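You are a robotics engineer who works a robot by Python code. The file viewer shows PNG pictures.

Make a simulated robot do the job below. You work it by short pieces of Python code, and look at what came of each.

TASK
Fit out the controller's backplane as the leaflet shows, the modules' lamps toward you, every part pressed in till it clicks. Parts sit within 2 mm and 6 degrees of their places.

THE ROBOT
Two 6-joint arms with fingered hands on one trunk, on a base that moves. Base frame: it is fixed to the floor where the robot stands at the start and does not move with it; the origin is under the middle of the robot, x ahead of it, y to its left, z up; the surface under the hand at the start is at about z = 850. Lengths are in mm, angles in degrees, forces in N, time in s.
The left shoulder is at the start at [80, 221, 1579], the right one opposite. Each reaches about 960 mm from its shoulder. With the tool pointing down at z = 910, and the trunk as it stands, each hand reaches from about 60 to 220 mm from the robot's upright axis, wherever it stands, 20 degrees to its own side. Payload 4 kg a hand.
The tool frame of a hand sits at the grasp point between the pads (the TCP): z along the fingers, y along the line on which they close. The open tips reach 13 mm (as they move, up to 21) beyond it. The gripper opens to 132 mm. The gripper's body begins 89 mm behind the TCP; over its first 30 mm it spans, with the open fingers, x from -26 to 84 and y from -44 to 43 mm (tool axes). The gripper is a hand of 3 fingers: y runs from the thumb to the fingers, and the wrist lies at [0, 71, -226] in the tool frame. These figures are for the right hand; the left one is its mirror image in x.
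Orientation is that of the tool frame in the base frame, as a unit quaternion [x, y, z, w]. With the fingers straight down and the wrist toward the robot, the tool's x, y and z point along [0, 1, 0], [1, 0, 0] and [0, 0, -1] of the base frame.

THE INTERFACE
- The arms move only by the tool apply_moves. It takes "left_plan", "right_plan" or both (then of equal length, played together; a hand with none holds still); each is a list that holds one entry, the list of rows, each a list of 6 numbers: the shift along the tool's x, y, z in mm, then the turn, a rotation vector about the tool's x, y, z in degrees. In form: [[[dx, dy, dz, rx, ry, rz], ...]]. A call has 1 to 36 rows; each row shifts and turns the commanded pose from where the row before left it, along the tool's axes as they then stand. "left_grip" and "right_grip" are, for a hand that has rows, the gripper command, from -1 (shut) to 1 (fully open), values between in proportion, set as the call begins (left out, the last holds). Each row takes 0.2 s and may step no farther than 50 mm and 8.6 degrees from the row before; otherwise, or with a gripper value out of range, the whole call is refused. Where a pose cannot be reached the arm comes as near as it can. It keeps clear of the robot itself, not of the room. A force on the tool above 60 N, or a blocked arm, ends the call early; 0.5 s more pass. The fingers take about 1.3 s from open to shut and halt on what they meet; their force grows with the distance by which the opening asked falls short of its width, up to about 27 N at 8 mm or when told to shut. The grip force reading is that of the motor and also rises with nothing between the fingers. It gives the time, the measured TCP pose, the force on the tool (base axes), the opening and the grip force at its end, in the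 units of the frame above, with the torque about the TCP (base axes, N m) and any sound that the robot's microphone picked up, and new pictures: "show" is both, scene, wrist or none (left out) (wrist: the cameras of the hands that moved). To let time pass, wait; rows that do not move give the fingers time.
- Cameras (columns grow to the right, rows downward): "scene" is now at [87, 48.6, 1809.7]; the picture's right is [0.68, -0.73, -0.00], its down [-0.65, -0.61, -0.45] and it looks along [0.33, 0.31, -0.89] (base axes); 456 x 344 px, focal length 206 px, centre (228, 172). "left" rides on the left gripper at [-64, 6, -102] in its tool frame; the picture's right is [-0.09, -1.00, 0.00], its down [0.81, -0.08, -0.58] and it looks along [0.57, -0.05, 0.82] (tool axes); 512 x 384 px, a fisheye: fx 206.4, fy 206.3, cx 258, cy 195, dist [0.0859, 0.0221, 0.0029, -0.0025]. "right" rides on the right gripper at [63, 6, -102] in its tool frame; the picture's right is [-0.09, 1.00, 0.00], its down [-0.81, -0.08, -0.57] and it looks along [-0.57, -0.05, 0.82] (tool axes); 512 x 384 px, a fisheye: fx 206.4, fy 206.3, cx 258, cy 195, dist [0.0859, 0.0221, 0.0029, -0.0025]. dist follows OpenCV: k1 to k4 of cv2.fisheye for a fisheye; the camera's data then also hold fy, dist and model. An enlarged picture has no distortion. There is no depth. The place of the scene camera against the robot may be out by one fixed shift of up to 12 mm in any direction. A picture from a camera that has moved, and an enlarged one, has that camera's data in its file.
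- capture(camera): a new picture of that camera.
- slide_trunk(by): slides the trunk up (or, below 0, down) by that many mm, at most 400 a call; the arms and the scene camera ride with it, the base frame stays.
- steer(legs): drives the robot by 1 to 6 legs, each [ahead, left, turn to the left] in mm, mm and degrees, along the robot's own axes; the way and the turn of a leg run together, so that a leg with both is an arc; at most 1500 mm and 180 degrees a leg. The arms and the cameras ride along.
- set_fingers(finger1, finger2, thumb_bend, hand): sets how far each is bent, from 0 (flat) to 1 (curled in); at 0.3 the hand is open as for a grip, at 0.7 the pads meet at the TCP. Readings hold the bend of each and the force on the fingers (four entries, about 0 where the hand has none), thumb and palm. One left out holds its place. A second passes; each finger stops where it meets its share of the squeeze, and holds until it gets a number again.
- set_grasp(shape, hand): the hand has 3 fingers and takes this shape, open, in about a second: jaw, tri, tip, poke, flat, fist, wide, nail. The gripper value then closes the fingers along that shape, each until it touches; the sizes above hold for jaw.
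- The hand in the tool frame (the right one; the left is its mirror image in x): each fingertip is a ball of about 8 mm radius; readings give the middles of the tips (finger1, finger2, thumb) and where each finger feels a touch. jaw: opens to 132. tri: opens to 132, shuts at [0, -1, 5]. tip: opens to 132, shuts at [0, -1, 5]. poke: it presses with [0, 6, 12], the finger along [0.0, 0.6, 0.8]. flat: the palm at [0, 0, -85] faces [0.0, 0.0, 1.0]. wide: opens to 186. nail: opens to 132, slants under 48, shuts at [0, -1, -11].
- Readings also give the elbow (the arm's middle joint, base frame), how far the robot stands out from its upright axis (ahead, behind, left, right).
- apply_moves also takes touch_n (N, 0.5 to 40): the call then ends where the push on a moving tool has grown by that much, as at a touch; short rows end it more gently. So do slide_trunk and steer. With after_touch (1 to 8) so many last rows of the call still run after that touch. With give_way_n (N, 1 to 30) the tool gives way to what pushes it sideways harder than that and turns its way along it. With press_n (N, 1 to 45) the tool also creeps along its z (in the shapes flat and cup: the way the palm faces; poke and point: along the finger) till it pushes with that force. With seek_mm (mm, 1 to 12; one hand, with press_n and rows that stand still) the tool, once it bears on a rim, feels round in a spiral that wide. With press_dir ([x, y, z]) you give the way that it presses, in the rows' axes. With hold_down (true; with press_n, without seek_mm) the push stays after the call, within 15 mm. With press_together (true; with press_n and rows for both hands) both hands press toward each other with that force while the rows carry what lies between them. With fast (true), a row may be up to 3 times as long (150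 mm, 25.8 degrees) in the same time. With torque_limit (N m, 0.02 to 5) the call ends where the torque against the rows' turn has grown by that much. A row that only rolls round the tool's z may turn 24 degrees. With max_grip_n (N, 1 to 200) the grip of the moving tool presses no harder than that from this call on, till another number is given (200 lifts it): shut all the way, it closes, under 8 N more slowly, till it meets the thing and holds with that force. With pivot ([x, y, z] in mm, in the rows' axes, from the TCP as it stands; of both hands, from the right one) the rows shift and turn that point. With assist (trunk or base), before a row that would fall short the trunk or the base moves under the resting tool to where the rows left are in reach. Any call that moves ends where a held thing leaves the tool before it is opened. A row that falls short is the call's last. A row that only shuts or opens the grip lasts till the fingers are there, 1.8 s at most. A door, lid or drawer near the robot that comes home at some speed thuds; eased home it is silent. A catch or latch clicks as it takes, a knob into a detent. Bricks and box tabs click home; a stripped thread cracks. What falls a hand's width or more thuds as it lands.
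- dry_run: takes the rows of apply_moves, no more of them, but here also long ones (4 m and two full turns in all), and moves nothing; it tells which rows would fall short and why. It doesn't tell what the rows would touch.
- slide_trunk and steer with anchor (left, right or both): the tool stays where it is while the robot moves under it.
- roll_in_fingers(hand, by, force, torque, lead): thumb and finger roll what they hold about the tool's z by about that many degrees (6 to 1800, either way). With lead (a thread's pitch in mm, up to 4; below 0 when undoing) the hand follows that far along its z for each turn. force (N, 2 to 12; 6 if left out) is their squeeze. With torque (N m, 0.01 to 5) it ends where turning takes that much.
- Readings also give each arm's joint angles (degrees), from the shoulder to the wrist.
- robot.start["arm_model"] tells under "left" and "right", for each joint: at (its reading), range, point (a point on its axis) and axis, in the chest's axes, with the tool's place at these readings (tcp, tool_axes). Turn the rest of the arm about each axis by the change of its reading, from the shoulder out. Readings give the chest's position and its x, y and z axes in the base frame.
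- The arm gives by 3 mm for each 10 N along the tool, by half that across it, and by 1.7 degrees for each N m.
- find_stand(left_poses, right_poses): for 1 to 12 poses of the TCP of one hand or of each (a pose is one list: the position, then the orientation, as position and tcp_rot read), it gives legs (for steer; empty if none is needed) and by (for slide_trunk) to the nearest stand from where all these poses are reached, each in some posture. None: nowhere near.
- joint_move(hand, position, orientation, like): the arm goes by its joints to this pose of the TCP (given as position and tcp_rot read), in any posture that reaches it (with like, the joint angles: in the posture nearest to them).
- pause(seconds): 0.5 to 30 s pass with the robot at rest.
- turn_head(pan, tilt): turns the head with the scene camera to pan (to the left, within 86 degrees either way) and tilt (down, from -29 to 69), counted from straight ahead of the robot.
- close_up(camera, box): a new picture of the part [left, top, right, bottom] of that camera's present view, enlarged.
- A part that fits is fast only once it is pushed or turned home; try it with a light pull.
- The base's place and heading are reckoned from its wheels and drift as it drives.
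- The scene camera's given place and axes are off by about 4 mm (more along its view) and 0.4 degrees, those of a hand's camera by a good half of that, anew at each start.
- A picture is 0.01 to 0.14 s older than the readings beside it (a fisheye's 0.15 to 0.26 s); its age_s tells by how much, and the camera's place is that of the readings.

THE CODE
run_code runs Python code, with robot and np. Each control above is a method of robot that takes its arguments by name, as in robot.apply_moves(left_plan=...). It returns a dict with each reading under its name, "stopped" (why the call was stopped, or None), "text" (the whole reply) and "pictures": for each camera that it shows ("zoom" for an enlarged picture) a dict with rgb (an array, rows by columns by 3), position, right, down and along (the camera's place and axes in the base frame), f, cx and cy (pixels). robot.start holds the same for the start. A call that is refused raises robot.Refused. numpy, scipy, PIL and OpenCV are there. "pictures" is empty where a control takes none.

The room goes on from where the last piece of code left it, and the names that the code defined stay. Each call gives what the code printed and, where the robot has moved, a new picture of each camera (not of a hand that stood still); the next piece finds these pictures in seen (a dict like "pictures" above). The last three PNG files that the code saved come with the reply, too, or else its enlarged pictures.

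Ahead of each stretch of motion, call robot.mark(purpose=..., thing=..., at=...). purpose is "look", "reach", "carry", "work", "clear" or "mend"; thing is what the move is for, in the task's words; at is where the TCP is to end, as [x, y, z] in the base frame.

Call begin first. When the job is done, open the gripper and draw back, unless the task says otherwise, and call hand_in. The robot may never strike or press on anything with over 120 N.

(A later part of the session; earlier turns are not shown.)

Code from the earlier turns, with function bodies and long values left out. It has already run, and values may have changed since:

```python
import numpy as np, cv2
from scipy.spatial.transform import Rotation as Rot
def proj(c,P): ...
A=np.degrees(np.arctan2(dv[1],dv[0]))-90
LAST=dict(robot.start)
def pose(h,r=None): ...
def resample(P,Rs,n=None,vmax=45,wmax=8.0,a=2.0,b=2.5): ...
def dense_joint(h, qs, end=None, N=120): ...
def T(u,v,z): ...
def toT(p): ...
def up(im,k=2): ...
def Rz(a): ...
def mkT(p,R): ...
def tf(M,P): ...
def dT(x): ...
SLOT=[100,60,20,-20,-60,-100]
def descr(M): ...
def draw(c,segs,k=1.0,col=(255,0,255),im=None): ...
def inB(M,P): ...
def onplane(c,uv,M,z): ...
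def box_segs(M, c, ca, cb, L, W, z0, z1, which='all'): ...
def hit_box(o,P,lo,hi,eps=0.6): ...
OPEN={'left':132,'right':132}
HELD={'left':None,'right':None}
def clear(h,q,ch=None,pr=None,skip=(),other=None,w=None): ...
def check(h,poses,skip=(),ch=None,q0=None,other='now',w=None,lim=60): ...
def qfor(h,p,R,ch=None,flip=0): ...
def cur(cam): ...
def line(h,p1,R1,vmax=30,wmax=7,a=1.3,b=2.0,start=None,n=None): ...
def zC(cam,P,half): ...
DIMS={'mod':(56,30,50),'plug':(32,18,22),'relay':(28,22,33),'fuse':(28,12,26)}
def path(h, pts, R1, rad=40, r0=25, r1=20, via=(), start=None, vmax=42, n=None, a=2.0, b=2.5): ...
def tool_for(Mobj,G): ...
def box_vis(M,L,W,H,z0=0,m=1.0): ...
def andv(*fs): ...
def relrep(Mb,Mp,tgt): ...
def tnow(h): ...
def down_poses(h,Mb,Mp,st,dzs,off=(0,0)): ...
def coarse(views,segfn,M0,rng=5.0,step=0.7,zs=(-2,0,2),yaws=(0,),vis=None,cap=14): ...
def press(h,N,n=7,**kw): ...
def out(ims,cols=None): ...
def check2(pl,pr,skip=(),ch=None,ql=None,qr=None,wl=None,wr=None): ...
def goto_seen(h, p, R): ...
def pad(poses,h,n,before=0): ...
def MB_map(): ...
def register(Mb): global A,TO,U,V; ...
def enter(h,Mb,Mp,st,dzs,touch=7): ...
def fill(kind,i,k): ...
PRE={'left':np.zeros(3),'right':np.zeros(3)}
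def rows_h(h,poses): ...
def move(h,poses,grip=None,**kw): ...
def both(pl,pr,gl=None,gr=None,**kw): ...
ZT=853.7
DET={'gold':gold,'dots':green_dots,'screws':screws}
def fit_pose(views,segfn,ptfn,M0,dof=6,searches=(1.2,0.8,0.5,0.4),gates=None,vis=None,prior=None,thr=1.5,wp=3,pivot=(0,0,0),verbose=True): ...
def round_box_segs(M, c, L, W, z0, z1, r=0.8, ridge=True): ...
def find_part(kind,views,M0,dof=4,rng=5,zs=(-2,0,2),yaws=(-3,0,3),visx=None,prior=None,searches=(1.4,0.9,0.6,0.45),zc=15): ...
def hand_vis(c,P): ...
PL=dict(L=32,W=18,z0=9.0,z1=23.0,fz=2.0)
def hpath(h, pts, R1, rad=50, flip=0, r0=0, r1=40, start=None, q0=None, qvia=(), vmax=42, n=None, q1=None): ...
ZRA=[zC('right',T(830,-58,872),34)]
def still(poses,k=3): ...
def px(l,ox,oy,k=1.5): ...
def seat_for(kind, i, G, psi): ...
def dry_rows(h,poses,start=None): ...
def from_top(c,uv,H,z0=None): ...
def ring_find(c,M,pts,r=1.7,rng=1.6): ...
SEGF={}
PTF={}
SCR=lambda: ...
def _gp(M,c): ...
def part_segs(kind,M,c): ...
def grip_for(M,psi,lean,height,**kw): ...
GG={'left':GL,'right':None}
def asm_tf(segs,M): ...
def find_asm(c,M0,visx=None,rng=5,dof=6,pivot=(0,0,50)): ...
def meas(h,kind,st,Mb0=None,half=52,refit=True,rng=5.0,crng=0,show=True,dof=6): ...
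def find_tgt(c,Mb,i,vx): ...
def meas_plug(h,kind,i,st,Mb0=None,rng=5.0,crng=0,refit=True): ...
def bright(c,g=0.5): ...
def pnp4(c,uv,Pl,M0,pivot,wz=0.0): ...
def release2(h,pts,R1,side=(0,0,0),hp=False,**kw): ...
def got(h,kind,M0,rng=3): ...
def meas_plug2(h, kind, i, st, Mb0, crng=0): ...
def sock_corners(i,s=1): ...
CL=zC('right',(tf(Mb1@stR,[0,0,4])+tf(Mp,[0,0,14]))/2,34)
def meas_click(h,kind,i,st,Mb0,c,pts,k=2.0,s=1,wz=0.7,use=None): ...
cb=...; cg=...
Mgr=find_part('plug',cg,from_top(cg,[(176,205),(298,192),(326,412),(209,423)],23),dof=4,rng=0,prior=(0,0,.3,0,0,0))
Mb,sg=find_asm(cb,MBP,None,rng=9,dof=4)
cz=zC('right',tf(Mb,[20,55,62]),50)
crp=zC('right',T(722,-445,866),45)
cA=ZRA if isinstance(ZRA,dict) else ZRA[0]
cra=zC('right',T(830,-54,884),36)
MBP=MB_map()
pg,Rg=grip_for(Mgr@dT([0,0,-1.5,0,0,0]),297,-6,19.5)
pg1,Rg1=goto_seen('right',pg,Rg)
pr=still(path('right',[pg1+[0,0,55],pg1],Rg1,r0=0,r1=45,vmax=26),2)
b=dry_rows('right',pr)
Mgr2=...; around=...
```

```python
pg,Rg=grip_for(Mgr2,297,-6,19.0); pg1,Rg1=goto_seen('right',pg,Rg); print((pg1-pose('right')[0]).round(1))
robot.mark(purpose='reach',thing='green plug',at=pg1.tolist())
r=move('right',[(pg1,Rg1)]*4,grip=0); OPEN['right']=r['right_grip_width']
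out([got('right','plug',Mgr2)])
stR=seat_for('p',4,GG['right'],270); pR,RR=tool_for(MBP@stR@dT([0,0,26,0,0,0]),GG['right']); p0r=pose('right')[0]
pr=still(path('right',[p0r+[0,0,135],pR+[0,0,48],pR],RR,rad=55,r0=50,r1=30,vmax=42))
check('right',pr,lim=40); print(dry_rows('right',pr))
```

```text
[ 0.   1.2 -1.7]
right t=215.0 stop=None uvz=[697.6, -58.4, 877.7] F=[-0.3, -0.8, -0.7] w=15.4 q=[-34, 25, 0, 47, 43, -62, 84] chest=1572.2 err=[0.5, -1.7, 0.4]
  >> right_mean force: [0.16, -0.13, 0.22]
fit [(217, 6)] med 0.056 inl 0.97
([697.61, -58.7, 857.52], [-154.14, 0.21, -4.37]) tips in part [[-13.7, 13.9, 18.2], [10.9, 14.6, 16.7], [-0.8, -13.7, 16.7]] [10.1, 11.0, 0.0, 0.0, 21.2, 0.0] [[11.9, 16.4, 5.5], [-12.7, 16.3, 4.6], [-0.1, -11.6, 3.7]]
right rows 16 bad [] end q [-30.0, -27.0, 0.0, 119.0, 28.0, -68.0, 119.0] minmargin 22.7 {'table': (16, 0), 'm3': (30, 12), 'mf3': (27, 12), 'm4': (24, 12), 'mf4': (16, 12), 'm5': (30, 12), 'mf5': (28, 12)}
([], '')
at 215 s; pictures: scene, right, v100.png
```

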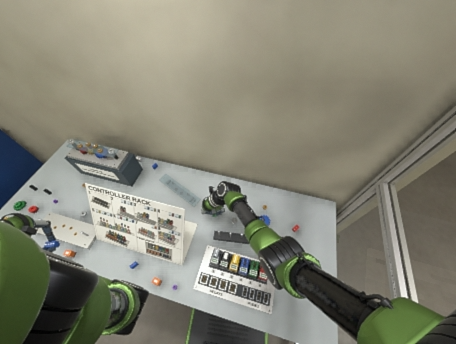

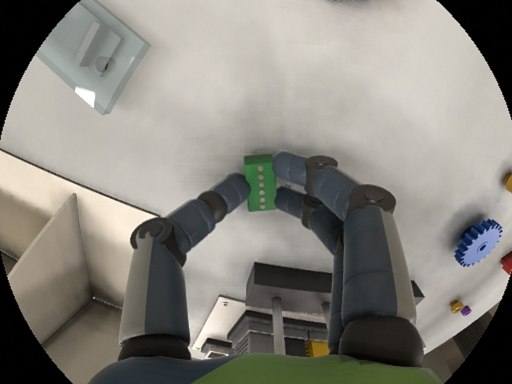

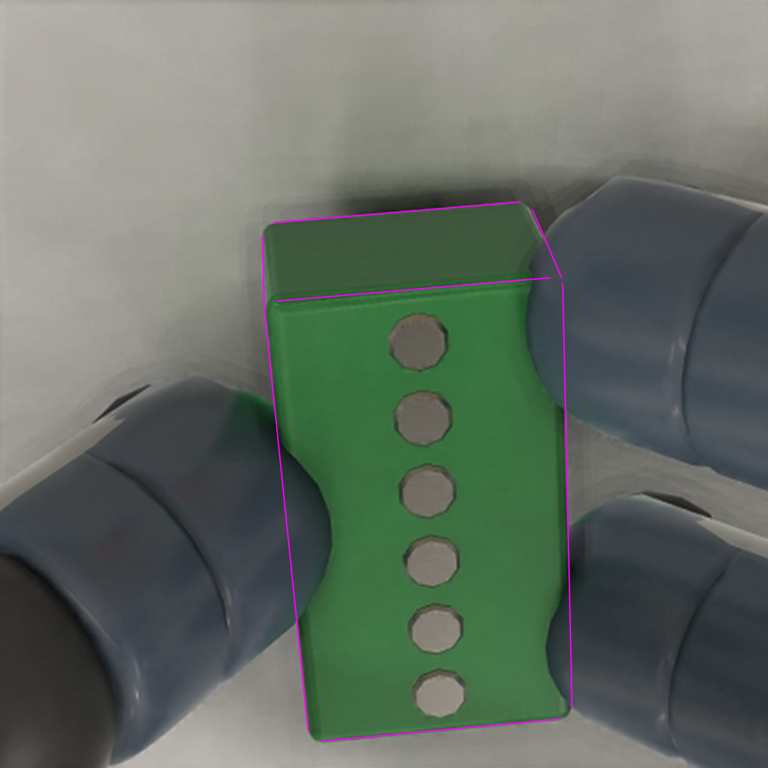

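```python
robot.mark(purpose='carry',thing='green plug',at=pR.tolist())
r=move('right',pr)
Mb,Mp=meas_plug('right','plug',4,stR)
```

```text
right t=219.4 stop=None uvz=[507.6, -286.8, 965.7] F=[0.2, -0.4, 0.9] w=14.8 q=[-31, -28, 0, 120, 27, -67, 120] chest=1572.9 err=[-2.8, 1.4, -1.2]
  >> right_mean force: [0.0, 0.21, -0.32]
fit [(209, 4)] med 0.057 inl 0.83
fit [(912, 23)] med 0.127 inl 0.85
slip in hand [ 0.4 -0.5 -0.2] 2.01 bp ([501.0, -231.32, 867.02], [-0.49, 0.0, 0.0])
part vs seat: da,db,dz [1.77, -3.24, 26.3] roll,pitch,yaw [0.09, 1.85, -0.58]
fit [(178, 4)] med 0.035 inl 0.98
module vs assembly [-0.   0.2 -0.8]
part vs seat: da,db,dz [1.72, -3.01, 27.12] roll,pitch,yaw [0.09, 1.85, -0.7]
at 219 s; pictures: scene, right, v101.png
```

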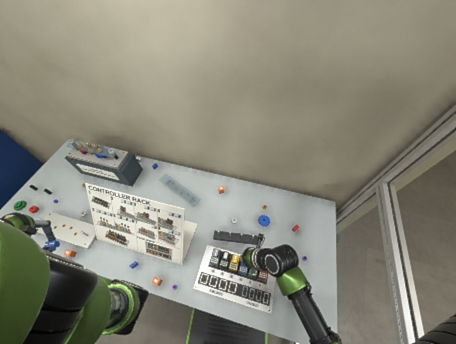

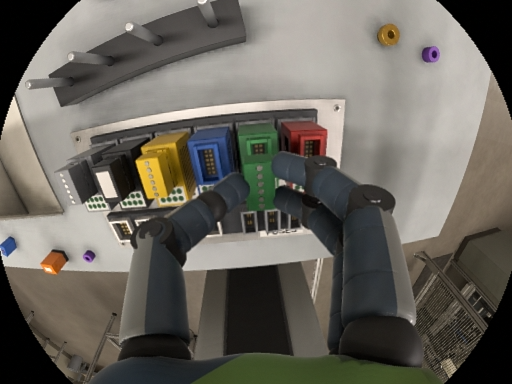

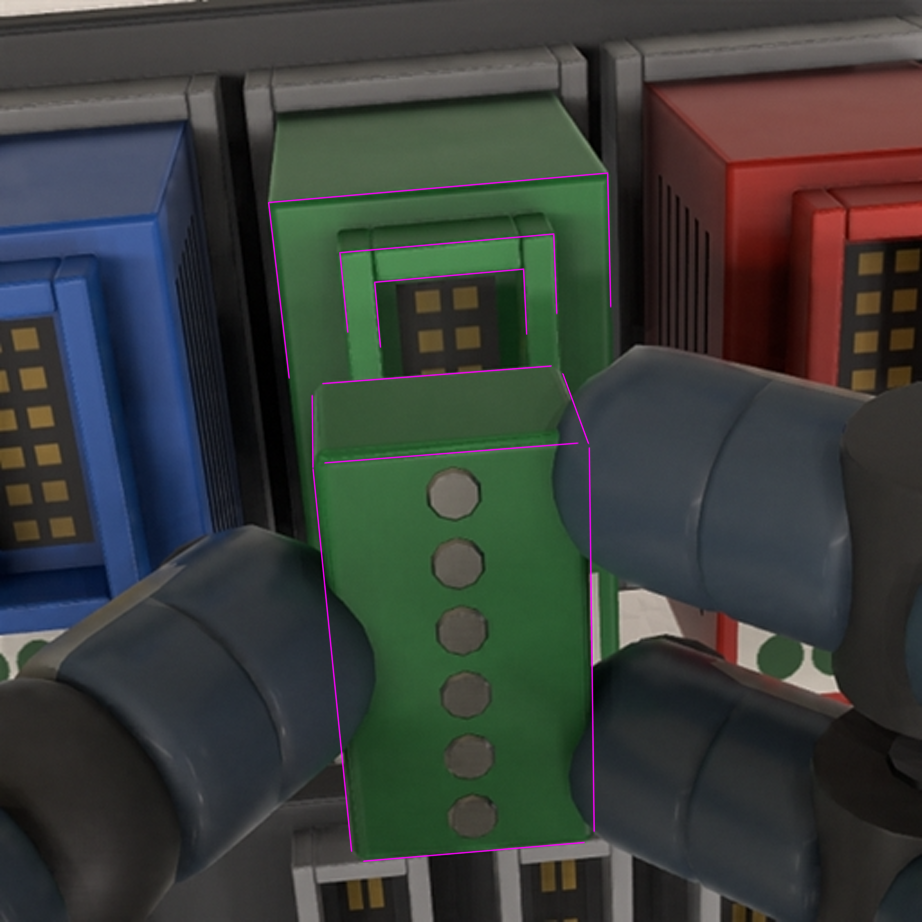

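```python
def plug_sil(M,c):
    s=round_box_segs(M,c,PL['L'],PL['W'],PL['z0'],PL['z1'],0.8,ridge=False)
    o=inB(M,c['position']); lo=np.array([-16,-9,PL['z0']]); hi=np.array([16,9,PL['z1']])
    for a,b,_ in box_segs(M,c,0,0,26,12,PL['fz'],PL['z0'],'sil'):
        Q=inB(M,np.array([a+(b-a)*t for t in np.linspace(0,1,13)])); v=~hit_box(o,Q,lo-0.1,hi+0.1,0.01)
        if v.sum()>=3: k=np.where(v)[0]; s.append((tf(M,Q[k[0]]),tf(M,Q[k[-1]]),None))
    return s
SEGF['splug']=plug_sil; PTF['splug']=_gp; DIMS['splug']=DIMS['plug']
cp=zC('right',tf(Mp,[0,0,13]),24)
for pr_ in (None,(.1,.1,.1,.2,.2,.2)):
    M=find_part('splug',cp,Mp,dof=6,rng=0,searches=(0.9,0.6,0.45),prior=pr_,zc=12); relrep(Mb,M,stR)
    print(onplane(cp,cp['_rings'],M,23.7)[:,:2].round(2).tolist(), np.round(DET['screws'](cp)[0],1).tolist()[:8], cp['_rings'].round(1).tolist())
out([draw(cp,plug_sil(M,cp),2)])
```

```text
fit [(186, 6)] med 0.04 inl 0.96
part vs seat: da,db,dz [2.56, -3.09, 26.86] roll,pitch,yaw [-0.18, -1.32, -1.01]
[[-12.39, 0.0], [-7.45, -0.04], [-2.53, -0.05], [2.39, 0.01], [7.35, 0.01], [12.28, -0.05]] [[302.0, 11.5], [309.8, 6.3], [184.6, 15.5], [192.2, 57.8], [195.0, 189.9], [179.0, 204.2], [206.7, 213.6], [219.6, 216.5]] [[254.8, 195.2], [257.2, 248.6], [259.7, 299.7], [263.0, 348.8], [265.6, 396.5], [267.4, 442.2]]
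fit [(186, 6)] med 0.036 inl 0.95
part vs seat: da,db,dz [2.55, -3.07, 26.86] roll,pitch,yaw [-0.13, -1.3, -0.99]
[[-12.39, 0.01], [-7.45, -0.03], [-2.53, -0.05], [2.38, 0.01], [7.35, 0.01], [12.28, -0.05]] [[302.0, 11.5], [309.8, 6.3], [184.6, 15.5], [192.2, 57.8], [195.0, 189.9], [179.0, 204.2], [206.7, 213.6], [219.6, 216.5]] [[254.8, 195.2], [257.2, 248.6], [259.7, 299.7], [263.0, 348.8], [265.6, 396.5], [267.4, 442.2]]
at 219 s; pictures: v102.png
```

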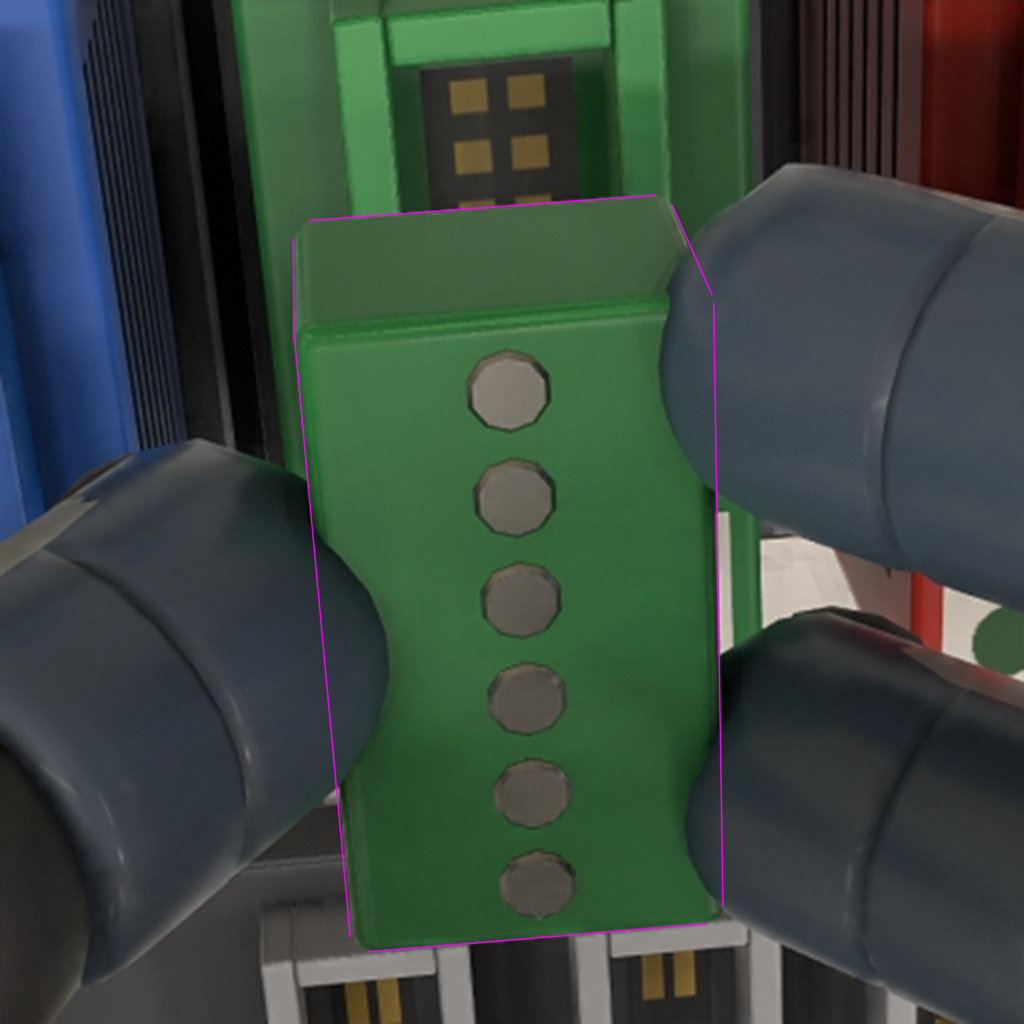

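```python
Pv=mkT([0,0,18],np.eye(3)); M0=M@Pv@dT([0,0,0,0,1.3,0])@np.linalg.inv(Pv)
Mp=find_part('splug',cp,M0,dof=6,rng=0,searches=(0.6,0.45),prior=(0,0,0,0.2,4,0.2),zc=18); relrep(Mb,Mp,stR); GG['right']=np.linalg.inv(tnow('right'))@Mp
def rear_segs(i,Mp_B=None):
    b=SLOT[i]; s=[]; ad=lambda p,q:s.append((np.array(p,float),np.array(q,float),None))
    ad([27.85,b-14,51.75],[27.85,b+14,51.75]); ad([25.05,b-8.5,59.7],[25.05,b+8.5,59.7]); ad([22.45,b-5.8,59.7],[22.45,b+5.8,59.7]); ad([25.2,b-8.5,51.9],[25.2,b+8.5,51.9])
    for g in (-1,1):
        ad([27.8,b+g*14.85,20],[27.8,b+g*14.85,51]); ad([27,b+g*14.9,51.7],[12,b+g*14.9,51.7]); ad([25.05,b+g*9.2,52.5],[25.05,b+g*9.2,59]); ad([25.2,b+g*6.4,52.5],[25.2,b+g*6.4,59])
    return s
def meas_plug2(h,kind,i,st,Mb0):
    cur(h); M0=tnow(h)@GG[h]; cp=zC(h,tf(M0,[0,0,13]),24)
    Mp=find_part(kind,cp,M0,dof=6,rng=0,searches=(0.8,0.6,0.45),prior=(.2,.2,.2,.2,3,.3),zc=18)
    Gn=np.linalg.inv(tnow(h))@Mp; print('slip',(tf(Gn,[0,0,12])-tf(GG[h],[0,0,12])).round(2),round(float(np.degrees(Rot.from_matrix(Gn[:3,:3]@GG[h][:3,:3].T).magnitude())),2)); GG[h]=Gn
    vx=andv(hand_vis,box_vis(Mp,32,18,23,z0=8,m=0.3)); c=zC(h,tf(Mb0,[18,SLOT[i],58]),27); sg=rear_segs(i); Pv=(9,SLOT[i],56)
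    M=coarse([c],lambda M_,c_:asm_tf(sg,M_),Mb0,rng=2.6,step=0.2,zs=(0,),cap=7,vis=vx)
    M=fit_pose([c],lambda M_,c_:asm_tf(sg,M_),None,M,4,(0.5,0.4),thr=0.6,prior=(0,0,2,0,0,1),pivot=Pv,vis=lambda M_,c_,P:vx(c_,P))
    print('socket moved by',(inB(Mb0,tf(M,Pv))-Pv).round(1)); relrep(M,Mp,st)
    out([draw(c,asm_tf(sg,M)+part_segs(kind,Mp,c),2.0)]); globals()['CL']=c; return M,Mp
pr=still(down_poses('right',Mb,Mp,stR,[22,15,11.5,10]))
robot.mark(purpose='carry',thing='green plug',at=pr[-1][0].tolist())
r=move('right',pr)
Mb1=Mb; Mb,Mp=meas_plug2('right','splug',4,stR,Mb1)
```

```text
fit [(186, 6)] med 0.038 inl 0.95
part vs seat: da,db,dz [2.55, -3.09, 26.86] roll,pitch,yaw [-0.17, -1.29, -1.01]
right t=220.8 stop=None uvz=[510.5, -290.9, 948.5] F=[0.2, 0.6, 3.5] w=15.1 q=[-31, -28, 0, 117, 27, -64, 117] chest=1572.9 err=[0.9, -1.0, -0.4]
  >> right_mean force: [-0.3, -0.97, 2.29]
fit [(193, 6)] med 0.039 inl 0.97
slip [ 0.1 -0.1  0.1] 1.43
fit [(208, 0)] med 0.037 inl 0.98
socket moved by [-0.2  0.1  0. ]
part vs seat: da,db,dz [-2.49, -0.46, 10.04] roll,pitch,yaw [0.49, 1.31, 0.01]
at 221 s; pictures: scene, right, v103.png
```

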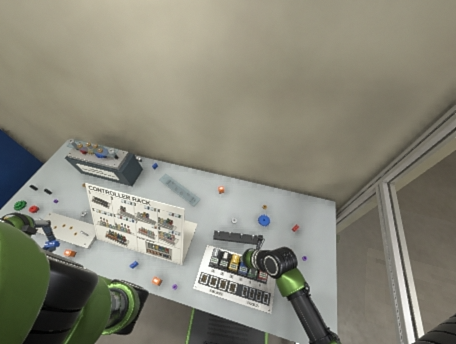

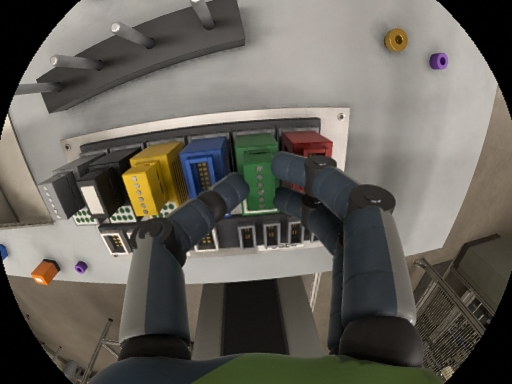

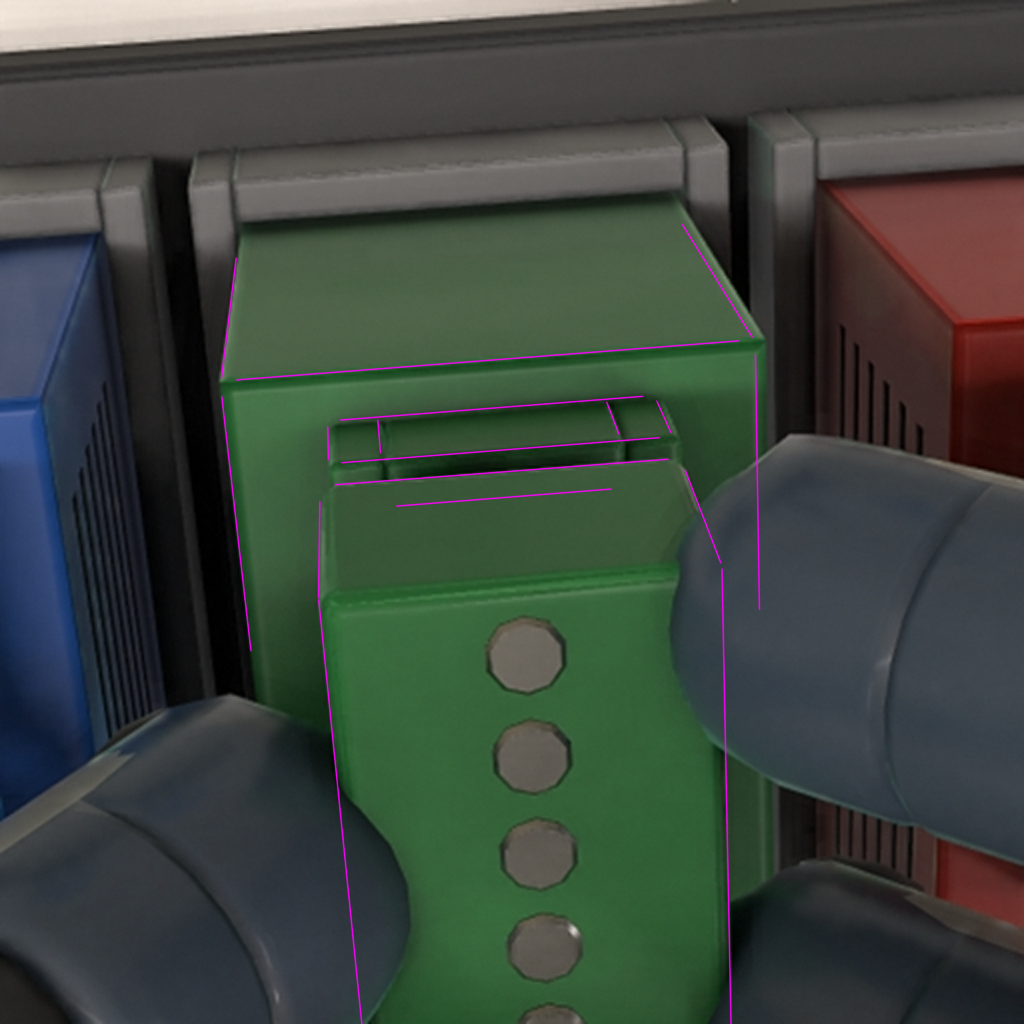

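```python
c=CL
Mq=pnp4(c,px([(220,383),(766,341),(329,465),(678,438),(329,423),(663,396)],0,0,2.0),sock_corners(4)[:6],Mb,(9,SLOT[4],56),wz=0.0)
print('socket moved',(inB(Mb,tf(Mq,[9,SLOT[4],56]))-[9,SLOT[4],56]).round(1),'cam',inB(Mq,c['position']).round(1)); relrep(Mq,Mp,stR)
print('head lower edge',onplane(c,px([(336,484),(668,459)],0,0,2.0),Mq,59.75+7.3+0.25).round(2).tolist())
S=ring_find(c,Mp,SCR()[:4] if np.linalg.norm(proj(c,tf(Mp,SCR()[0]))-[263,327])<40 else SCR()[2:]); print('screws',onplane(c,S,Mq,59.75+22.9).round(2).tolist())
print('outline',onplane(c,px([(319,600),(722,568)],0,0,2.0),Mq,59.75+21.6).round(2).tolist())
print(LAST['right_force'],LAST['right_wrist_torque'],LAST['right_finger forces'])
```

```text
res px [-0.7, -1.2, -0.6, -1.3, 0.8, 0.3, 0.7, 0.1, 0.4, 0.8, -0.7, 1.4, 0.0]
socket moved [ 0.3 -0.2  1.8] cam [ 63.7 -53.6 191.5]
part vs seat: da,db,dz [-2.15, -0.62, 8.28] roll,pitch,yaw [0.49, 1.31, 0.05]
head lower edge [[26.36, -51.14, 67.3], [26.31, -67.7, 67.3]]
screws [[22.43, -59.2, 82.65], [17.43, -59.23, 82.65], [12.5, -59.28, 82.65], [7.55, -59.33, 82.65]]
outline [[25.33, -50.17, 81.35], [25.32, -68.4, 81.35]]
[0.2, 0.6, 3.5] [0.04, -0.04, 0.0] [11.0, 11.1, 0.1, 0.0, 21.4, 0.1]
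at 221 s; pictures: none, as the robot has not moved
```

```python
Mb=Mq; Mp=Mq@stR@dT([-1.6,-0.65,7.05,0.4,1.0,0]); GG['right']=np.linalg.inv(tnow('right'))@Mp
robot.mark(purpose='work',thing='green plug',at=(pose('right')[0]-[0,0,7]).tolist())
PRE['right']=np.array([0,0,1.0])
r,est=enter('right',Mb,Mp,stR,[7.6,7.2,5.5,3.5],touch=7)
print(LAST['right_wrist_torque'])
if est<5.5: r=press('right',21,n=8)
cur('right'); c2=zC('right',tf(Mb@stR,[-5,0,10]),27); out([up(c2['rgb'],2)])
```

```text
right t=221.9 stop=None uvz=[509.1, -289.6, 946.6] F=[0.8, 0.4, 4.9] w=15.2 q=[-30, -28, 0, 116, 29, -64, 116] chest=1573.0 err=[-0.2, 2.0, 1.7]
est dz 5.1
[0.02, -0.03, -0.01]
right t=223.8 stop=None uvz=[509.7, -289.9, 939.1] F=[-1.6, -0.7, 18.0] w=17.4 q=[-30, -28, 0, 115, 29, -63, 115] chest=1572.0
  >> right_mean force: [0.66, -0.38, 13.93]
  >> heard: snap
at 224 s; pictures: scene, right, v104.png
```

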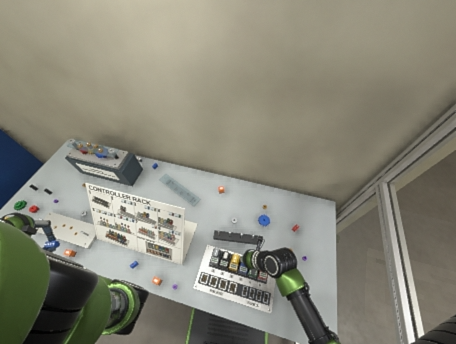

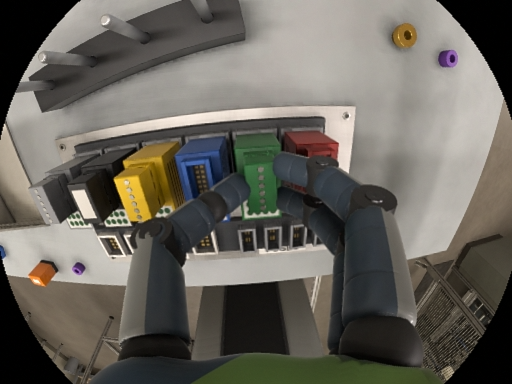

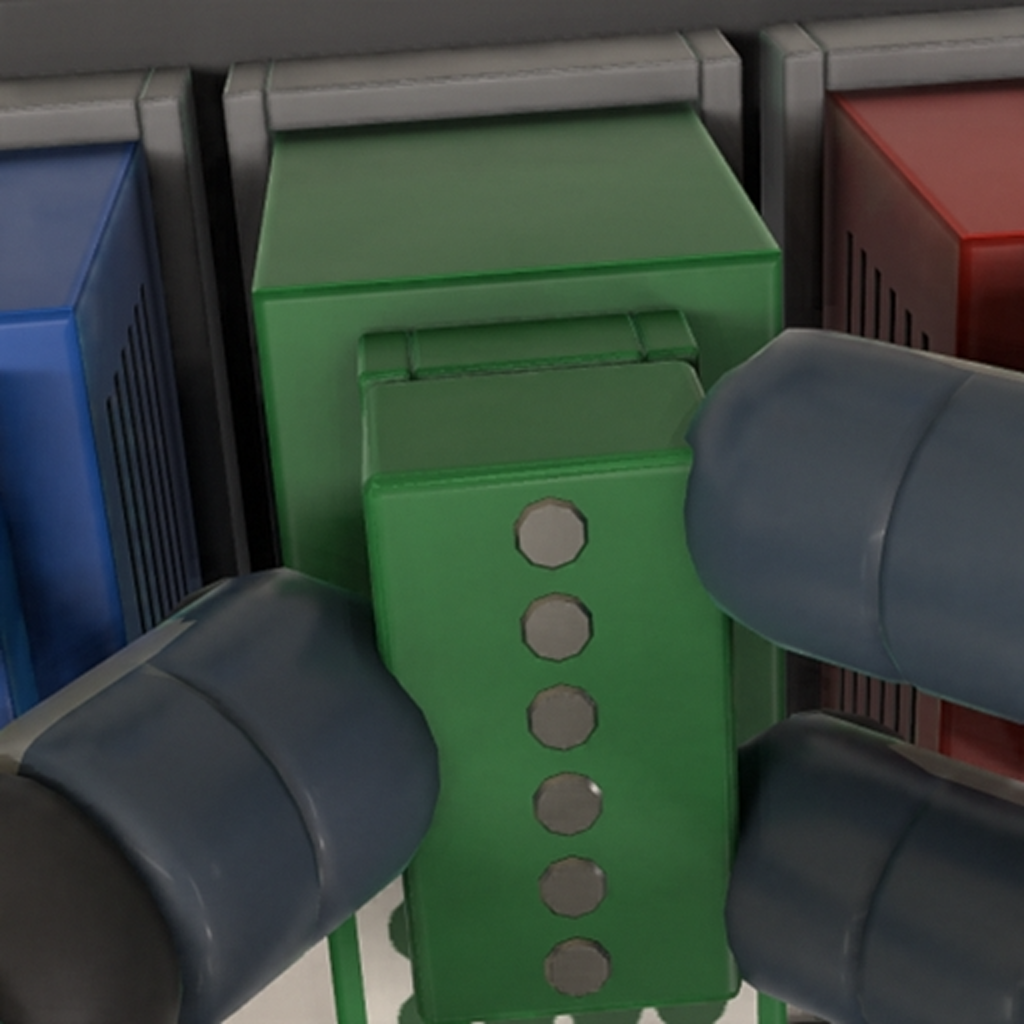

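```python
Mq2=pnp4(c2,px([(252,296),(782,256),(359,382),(700,352),(359,336),(684,310)],0,0,2.0),sock_corners(4)[:6],Mb,(9,SLOT[4],56),wz=0.0)
Mp2=find_part('splug',c2,Mq2@stR@dT([0,0,0.5,0,0,0]),dof=4,rng=0,searches=(0.9,0.6,0.45),zc=18); relrep(Mq2,Mp2,stR); print(descr(Mq2))
register(Mq2@dT([0,0,0,0,0,0])); MBP=MB_map()
fill('p',4,'plug'); HELD['right']=None
Mrp=from_top(crp,px([(1118,460),(1326,381),(1327,446),(1128,520)],819,0,1.6),23); print(descr(Mrp))
Mrp=mkT(T(724,-447,ZT),Rz(A-33.9))
pg,Rg=grip_for(Mrp,236,0,19.3); p0=pose('right')[0]
pr=still(release2('right',[p0+[0,0,60],pg+[0,0,115],pg+[0,0,42]],Rg,rad=55,r0=40,r1=35))
stL=seat_for('p',3,GG['left'],90); pL,RL=tool_for(MBP@stL@dT([0,0,26,0,0,0]),GG['left']); print(toT(pose('left')[0]).round(),LAST['left_joint angles'])
for vias in ([T(520,240,1235),T(590,0,1235)],[T(540,240,1245),T(610,20,1245),T(570,-150,1150)],[T(510,220,1225),T(570,-20,1225)]):
    pl=still(hpath('left',vias+[pL+[0,0,60],pL],RL,rad=100,r1=30,vmax=46))
    check('left',pl,other=None,lim=40); print(dry_rows('left',pl))
```

```text
res px [-0.2, -0.2, 0.5, -1.3, 0.3, -0.9, -0.1, 0.5, 0.4, 0.9, -0.9, 1.0, -0.0]
fit [(164, 6)] med 0.05 inl 0.93
part vs seat: da,db,dz [0.02, -0.19, -0.43] roll,pitch,yaw [0.0, 0.0, -0.17]
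([499.46, -233.17, 867.7], [-0.1, 0.0, 0.0])
registered: map was off by [-1.5 -2.7] 0.4 robot [ 220.8 -249.9    6.4]
top size [31.8, 17.3]
([724.41, -451.04, 853.7], [-34.97, 0.0, 0.0])
[ 359.  331. 1182.] [80.4, 2.6, 0.0, 131.1, 39.1, -110.3, 134.8]
left rows 23 bad [(3, 'lim', [58.0, 4.0, 0.0, 137.0, 41.0, -115.0, 141.0]), (4, 'lim', [51.0, 4.0, 0.0, 139.0, 41.0, -115.0, 143.0]), (5, 'lim', [44.0, 3.0, 0.0, 141.0, 41.0, -116.0, 144.0]), (6, 'lim', [37.0, 2.0, 0.0, 143.0, 41.0, -116.0, 145.0])] end q [-42.0, -18.0, 0.0, 112.0, 32.0, -69.0, 117.0] minmargin -0.9 {'leaf': (26, 10), 'm3': (24, 19), 'mf3': (16, 19), 'm2': (30, 19), 'mf2': (28, 19), 'm4': (30, 19), 'mf4': (28, 19), 'p2': (17, 19), 'p4': (20, 19)}
([6], 'row 7: joint 5 at its end (1 is at the shoulder)')
left rows 24 bad [(4, 'lim', [51.0, 7.0, 0.0, 136.0, 40.0, -115.0, 144.0]), (5, 'lim', [44.0, 7.0, 0.0, 138.0, 40.0, -116.0, 145.0]), (6, 'lim', [37.0, 7.0, 0.0, 139.0, 40.0, -116.0, 146.0]), (7, 'lim', [30.0, 5.0, 0.0, 141.0, 40.0, -116.0, 147.0])] end q [-42.0, -18.0, 0.0, 112.0, 32.0, -69.0, 117.0] minmargin -1.3 {'m3': (24, 20), 'mf3': (16, 20), 'm2': (30, 20), 'mf2': (28, 20), 'm4': (30, 20), 'mf4': (28, 20), 'p2': (17, 20), 'p4': (20, 20)}
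([5], 'row 6: joint 5 at its end (1 is at the shoulder)')
left rows 22 bad [(4, 'lim', [50.0, 0.0, 0.0, 141.0, 41.0, -115.0, 141.0]), (5, 'lim', [43.0, -1.0, 0.0, 144.0, 41.0, -115.0, 142.0]), (6, 'lim', [35.0, -3.0, 0.0, 146.0, 40.0, -115.0, 143.0]), (7, 'lim', [26.0, -4.0, 0.0, 147.0, 39.0, -114.0, 144.0])] end q [-42.0, -18.0, 0.0, 112.0, 32.0, -69.0, 117.0] minmargin -1.1 {'leaf': (17, 9), 'm3': (24, 18), 'mf3': (16, 18), 'm2': (30, 18), 'mf2': (28, 18), 'm4': (30, 18), 'mf4': (28, 18), 'p2': (17, 18), 'p4': (20, 18)}
([7, 8], 'row 8: joint 3, 5 at its end (1 is at the shoulder)')
at 224 s; pictures: scene
```

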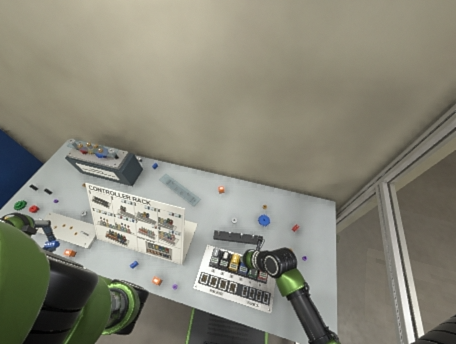

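```python
qe=qfor('left',pL+[0,0,50],RL)
for vs in ([[45,3,0,134,38,-103,137],[5,-2,0,134,37,-98,133]],[[45,0,0,137,38,-103,137],[5,-6,0,137,37,-98,133]],[[45,2,0,137,38,-107,137],[8,-4,0,139,37,-103,133]]):
    P,Rs,Q=dense_joint('left',vs+[qe,qfor('left',pL,RL)],end=(pL,RL),N=240); pl=still(resample(P,Rs,vmax=46,wmax=8.3))
    check('left',pl,other=None,lim=45); print(dry_rows('left',pl),[toT(p).round().tolist() for p,R in pl[::3]])
```

```text
left rows 25 bad [] end q [-42.0, -18.0, 0.0, 112.0, 32.0, -69.0, 117.0] minmargin 6.0 {'leaf': (21, 5), 'm3': (24, 21), 'mf3': (16, 21), 'm2': (30, 21), 'mf2': (28, 21), 'm4': (30, 21), 'mf4': (28, 21), 'p2': (17, 21), 'p4': (20, 21)}
([18, 19], 'row 19: the arm would meet the other arm') [[376.0, 329.0, 1185.0], [497.0, 288.0, 1203.0], [597.0, 199.0, 1210.0], [647.0, 76.0, 1198.0], [649.0, -56.0, 1177.0], [599.0, -169.0, 1128.0], [519.0, -242.0, 1051.0], [509.0, -249.0, 970.0], [509.0, -249.0, 970.0]]
left rows 24 bad [] end q [-42.0, -18.0, 0.0, 112.0, 32.0, -69.0, 117.0] minmargin 6.0 {'leaf': (16, 5), 'm3': (24, 20), 'mf3': (16, 20), 'm2': (30, 20), 'mf2': (28, 20), 'm4': (30, 20), 'mf4': (28, 20), 'p2': (17, 20), 'p4': (20, 20)}
([17, 18], 'row 18: the arm would meet the other arm') [[376.0, 328.0, 1186.0], [494.0, 276.0, 1205.0], [585.0, 177.0, 1203.0], [626.0, 50.0, 1188.0], [618.0, -82.0, 1164.0], [565.0, -193.0, 1110.0], [510.0, -249.0, 1009.0], [509.0, -249.0, 970.0]]
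left rows 24 bad [] end q [-42.0, -18.0, 0.0, 112.0, 32.0, -69.0, 117.0] minmargin 5.5 {'leaf': (24, 5), 'm3': (24, 20), 'mf3': (16, 20), 'm2': (30, 20), 'mf2': (28, 20), 'm4': (30, 20), 'mf4': (28, 20), 'p2': (17, 20), 'p4': (20, 20)}
([17, 18, 19, 20], 'row 18: the arm would meet the other arm') [[376.0, 327.0, 1186.0], [492.0, 273.0, 1207.0], [584.0, 175.0, 1215.0], [621.0, 47.0, 1201.0], [611.0, -84.0, 1172.0], [560.0, -193.0, 1113.0], [511.0, -249.0, 1009.0], [509.0, -249.0, 970.0]]
at 224 s; pictures: scene
```

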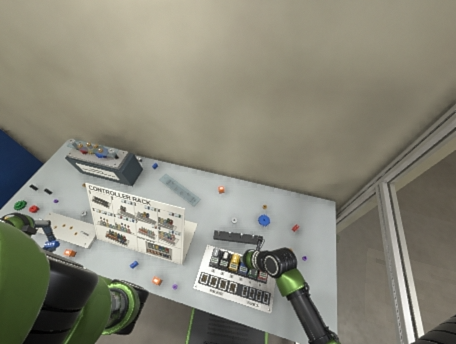

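```python
P,Rs,Q=dense_joint('left',[[50,7,0,137,38,-105,137],[8,-2,0,139,37,-101,133],qe,qfor('left',pL,RL)],end=(pL,RL),N=240); pl=still(resample(P,Rs,vmax=46,wmax=8.3))
n=len(pl); pr=pad(release2('right',[p0+[0,0,60],pg+[0,0,115],pg+[0,0,42]],Rg,rad=55,r0=40,r1=35,vmax=30),'right',n)
Ql,Qr=check2(pl,pr,wr=34); t=robot.dry_run(left_plan=[rows_h('left',pl)],right_plan=[rows_h('right',pr)])['text']; print(t[:300])
okc=min(clear('left',q,None,p)['leaf'] for q,p in zip(Ql,pl))
if 'every row' in t and okc>30:
    robot.mark(purpose='carry',thing='blue plug (right hand lets go and reaches for the red plug)',at=pL.tolist())
    r=both(pl,pr,gr=34)
    Mb,Mp=meas_plug('left','plug',3,stL)
```

```text
left rows 26 bad [] end q [-42.0, -18.0, 0.0, 112.0, 32.0, -69.0, 117.0] minmargin 5.8 {'leaf': (59, 4), 'm1': (57, 22), 'mf1': (56, 22), 'm3': (24, 22), 'mf3': (16, 22), 'm2': (30, 22), 'mf2': (28, 22), 'm4': (30, 22), 'mf4': (28, 22), 'm5': (59, 22), 'mf5': (59, 22), 'p2': (17, 22), 'p1': (49, 22), 'p4': (20, 22)}
right rows 26 bad [] end q [14.0, -2.0, 0.0, 90.0, 37.0, -71.0, 110.0] minmargin 9.4 {'pins': (49, 6), 'plate': (42, 0), 'table': (53, 15), 'm3': (4, 0), 'mf3': (-2, 0), 'm2': (30, 0), 'mf2': (31, 0), 'm4': (7, 0), 'mf4': (5, 0), 'm5': (6, 0), 'mf5': (3, 0), 'p2': (23, 0), 'p1': (56, 0), 'p4': (3, 0)}
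every row is in reach
left fingertips at the last pose, as now bent (base frame): [[536.0, 132.0, 966.0], [517.0, 117.0, 963.0], [544.0, 101.0, 966.0]]
right fingertips at the last pose, as now bent (base frame): [[838.0, 74.0, 915.0], [814.0, 73.0, 914.0], [823.0, 102.0, 917.0]]
left t=229.6 stop=None uvz=[509.6, -251.3, 969.3] F=[-0.2, 0.7, -0.2] w=15.9 q=[-43, -18, 0, 113, 31, -68, 118] chest=1572.2 err=[0.2, -2.0, -0.3]
  >> left_mean force: [0.19, -0.06, -0.08]
right t=229.6 stop=None uvz=[723.1, -447.3, 917.9] F=[0.2, 0.5, 0.8] w=32.9 q=[14, -3, 0, 91, 38, -72, 110] chest=1572.2 err=[-0.8, -0.0, -1.6]
  >> right_mean force: [-0.02, 0.13, -0.06]
fit [(212, 6)] med 0.039 inl 0.91
fit [(637, 1)] med 0.113 inl 0.76
slip in hand [-0.4  0.1 -1.3] 2.47 bp ([501.59, -229.06, 864.21], [-0.9, 0.0, 0.0])
part vs seat: da,db,dz [-0.94, 3.7, 29.16] roll,pitch,yaw [2.16, 0.7, -0.42]
fit [(134, 1)] med 0.045 inl 1.0
module vs assembly [ 0.1 -0.1  0.5]
part vs seat: da,db,dz [-0.81, 3.58, 28.69] roll,pitch,yaw [2.16, 0.7, -0.93]
at 230 s; pictures: scene, right, left, v105.png
```

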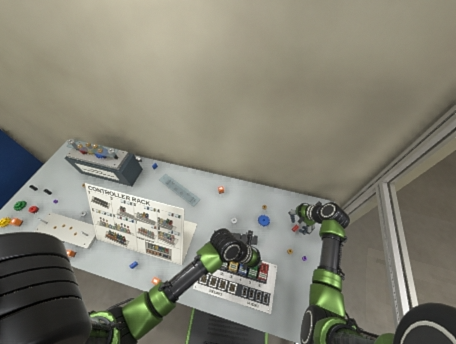

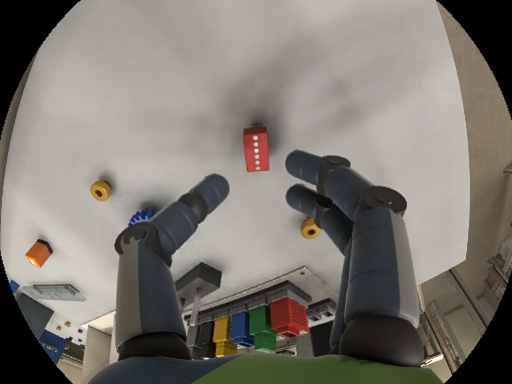

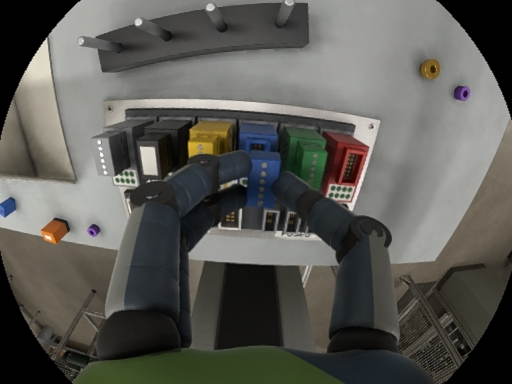

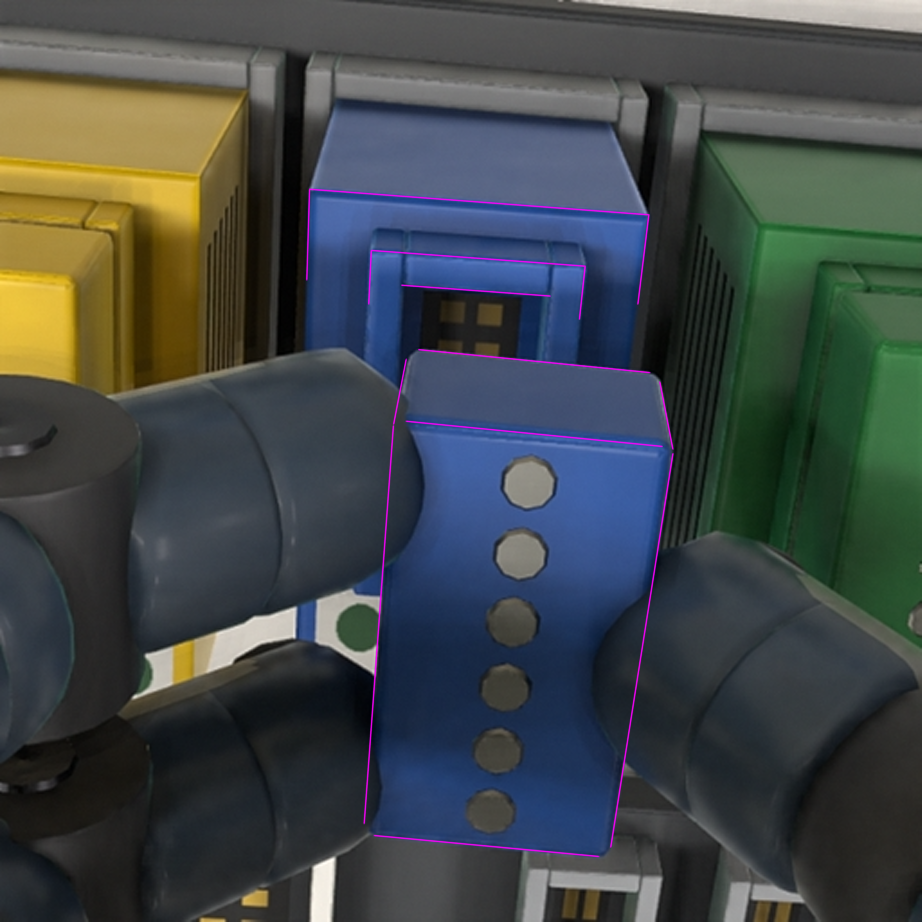

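```python
Mrp,_=around('right','splug',Mrp,rng=5)
pg,Rg=grip_for(Mrp,236,0,19.5); pg1,Rg1=goto_seen('right',pg,Rg); print((pg1-pose('right')[0]).round(1))
pl=still(down_poses('left',Mb,Mp,stL,[24,17,13,11.7])); pr=still(line('right',pg1,Rg1,n=4))
robot.mark(purpose='carry',thing='blue plug (right hand reaches for the red plug)',at=pl[-1][0].tolist())
r=both(pl,pr)
Mb1=Mb; Mb,Mp=meas_plug2('left','splug',3,stL,Mb1)
Mrp2,im=around('right','splug',Mrp,rng=3)
out([up(CL['rgb'],2),im])
```

```text
fit [(215, 6)] med 0.025 inl 1.0
([726.67, -448.24, 855.61], [-34.69, 0.0, 0.0])
tips in part [[9.7, -25.6, 57.8], [-13.6, -24.9, 59.6], [-3.4, 26.1, 60.4]]
[  2.6  -0.  -40.3]
left t=231.1 stop=None uvz=[509.6, -247.2, 951.4] F=[0.4, -0.7, 0.1] w=15.9 q=[-44, -18, 0, 110, 30, -67, 119] chest=1572.2 err=[0.7, 1.4, -1.0]
  >> left_mean force: [0.02, 0.31, 0.02]
right t=231.1 stop=None uvz=[725.9, -450.3, 878.9] F=[0.3, -0.5, -0.1] w=32.9 q=[14, -2, 0, 83, 39, -66, 106] chest=1572.2 err=[0.8, -1.4, 1.3]
  >> right_mean force: [0.31, -0.17, -0.38]
fit [(179, 6)] med 0.041 inl 0.97
slip [ 0.  -0.1 -0. ] 1.42
fit [(234, 0)] med 0.054 inl 0.97
socket moved by [1.3 0.2 2.9]
part vs seat: da,db,dz [0.55, -2.41, 9.54] roll,pitch,yaw [0.26, -1.49, -0.85]
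fit [(209, 6)] med 0.044 inl 0.99
([724.85, -449.3, 854.77], [-34.65, 0.0, 0.0])
tips in part [[12.2, -26.0, 19.1], [-11.1, -25.0, 20.4], [-0.2, 25.9, 21.5]]
at 231 s; pictures: scene, right, left, v106.png
```

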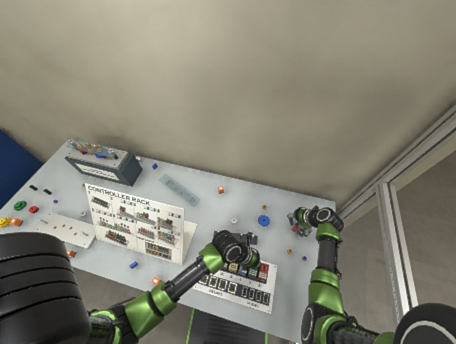

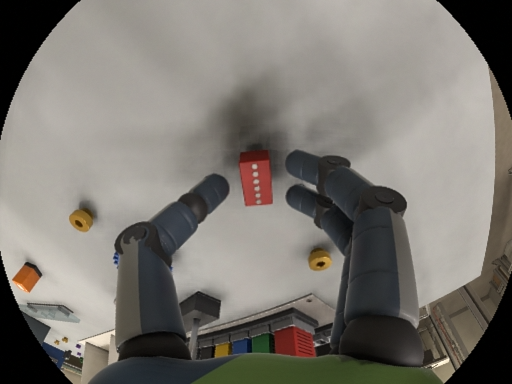

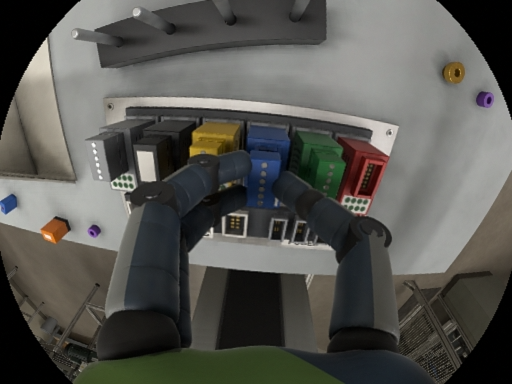

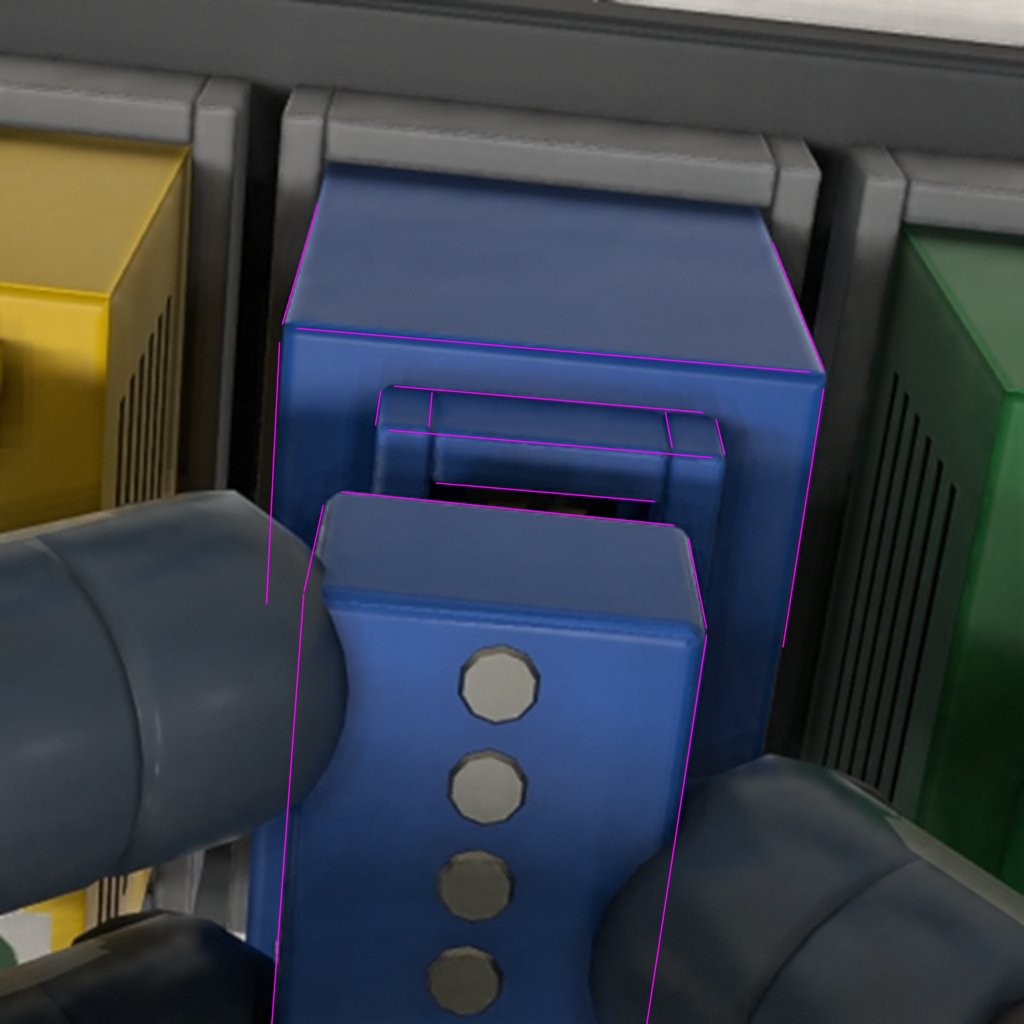

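```python
pl=down_poses('left',Mb,Mp,stL,[9.5,8.6,7.2,5.4,3.6]); pg,Rg=grip_for(Mrp2,236,0,19.6); pg1,Rg1=goto_seen('right',pg,Rg); print((pg1-pose('right')[0]).round(1))
z0=pose('left')[0][2]; dz0=(np.linalg.inv(Mb@stL)@Mp)[2,3]
robot.mark(purpose='work',thing='blue plug (right hand grips the red plug)',at=(pose('left')[0]-[0,0,9]).tolist())
r=both(pl,[(pg1,Rg1)]*5,gr=0,touch_n=7); OPEN['right']=r['right_grip_width']; est=dz0+pose('left')[0][2]-z0; print('est',round(est,1),r['left_wrist_torque'],r['right_finger forces'])
if est<6.3: r=press('left',21,n=8)
cur('left'); c2=zC('left',tf(Mb@stL,[-5,0,10]),27); out([up(c2['rgb'],2)]); print(LAST['left_finger forces'],LAST['right_finger forces'])
```

```text
[-0.3  0.1 -1.3]
left t=232.6 stop=None uvz=[509.3, -248.6, 947.2] F=[-2.0, -0.1, 2.7] w=15.8 q=[-45, -18, 0, 109, 28, -64, 120] chest=1573.0 err=[-0.3, 1.1, 1.8]
right t=232.6 stop=None uvz=[725.9, -449.3, 877.9] F=[0.3, 0.1, 0.2] w=14.4 q=[14, -2, 0, 82, 38, -66, 106] chest=1573.0 err=[0.2, 0.8, 0.3]
est 5.3 [0.0, 0.0, -0.01] [11.0, 10.2, 0.0, 0.0, 21.1, 0.0]
left t=234.4 stop=None uvz=[510.5, -249.3, 939.5] F=[-3.3, 0.4, 20.6] w=16.5 q=[-45, -18, 0, 108, 28, -63, 120] chest=1572.2
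  >> left_mean force: [-2.22, 0.72, 13.1]
  >> heard: snap
[12.1, 16.9, 0.0, 0.1, 22.7, 0.0] [11.1, 10.2, 0.0, 0.1, 21.2, 0.0]
at 234 s; pictures: scene, right, left, v108.png
```

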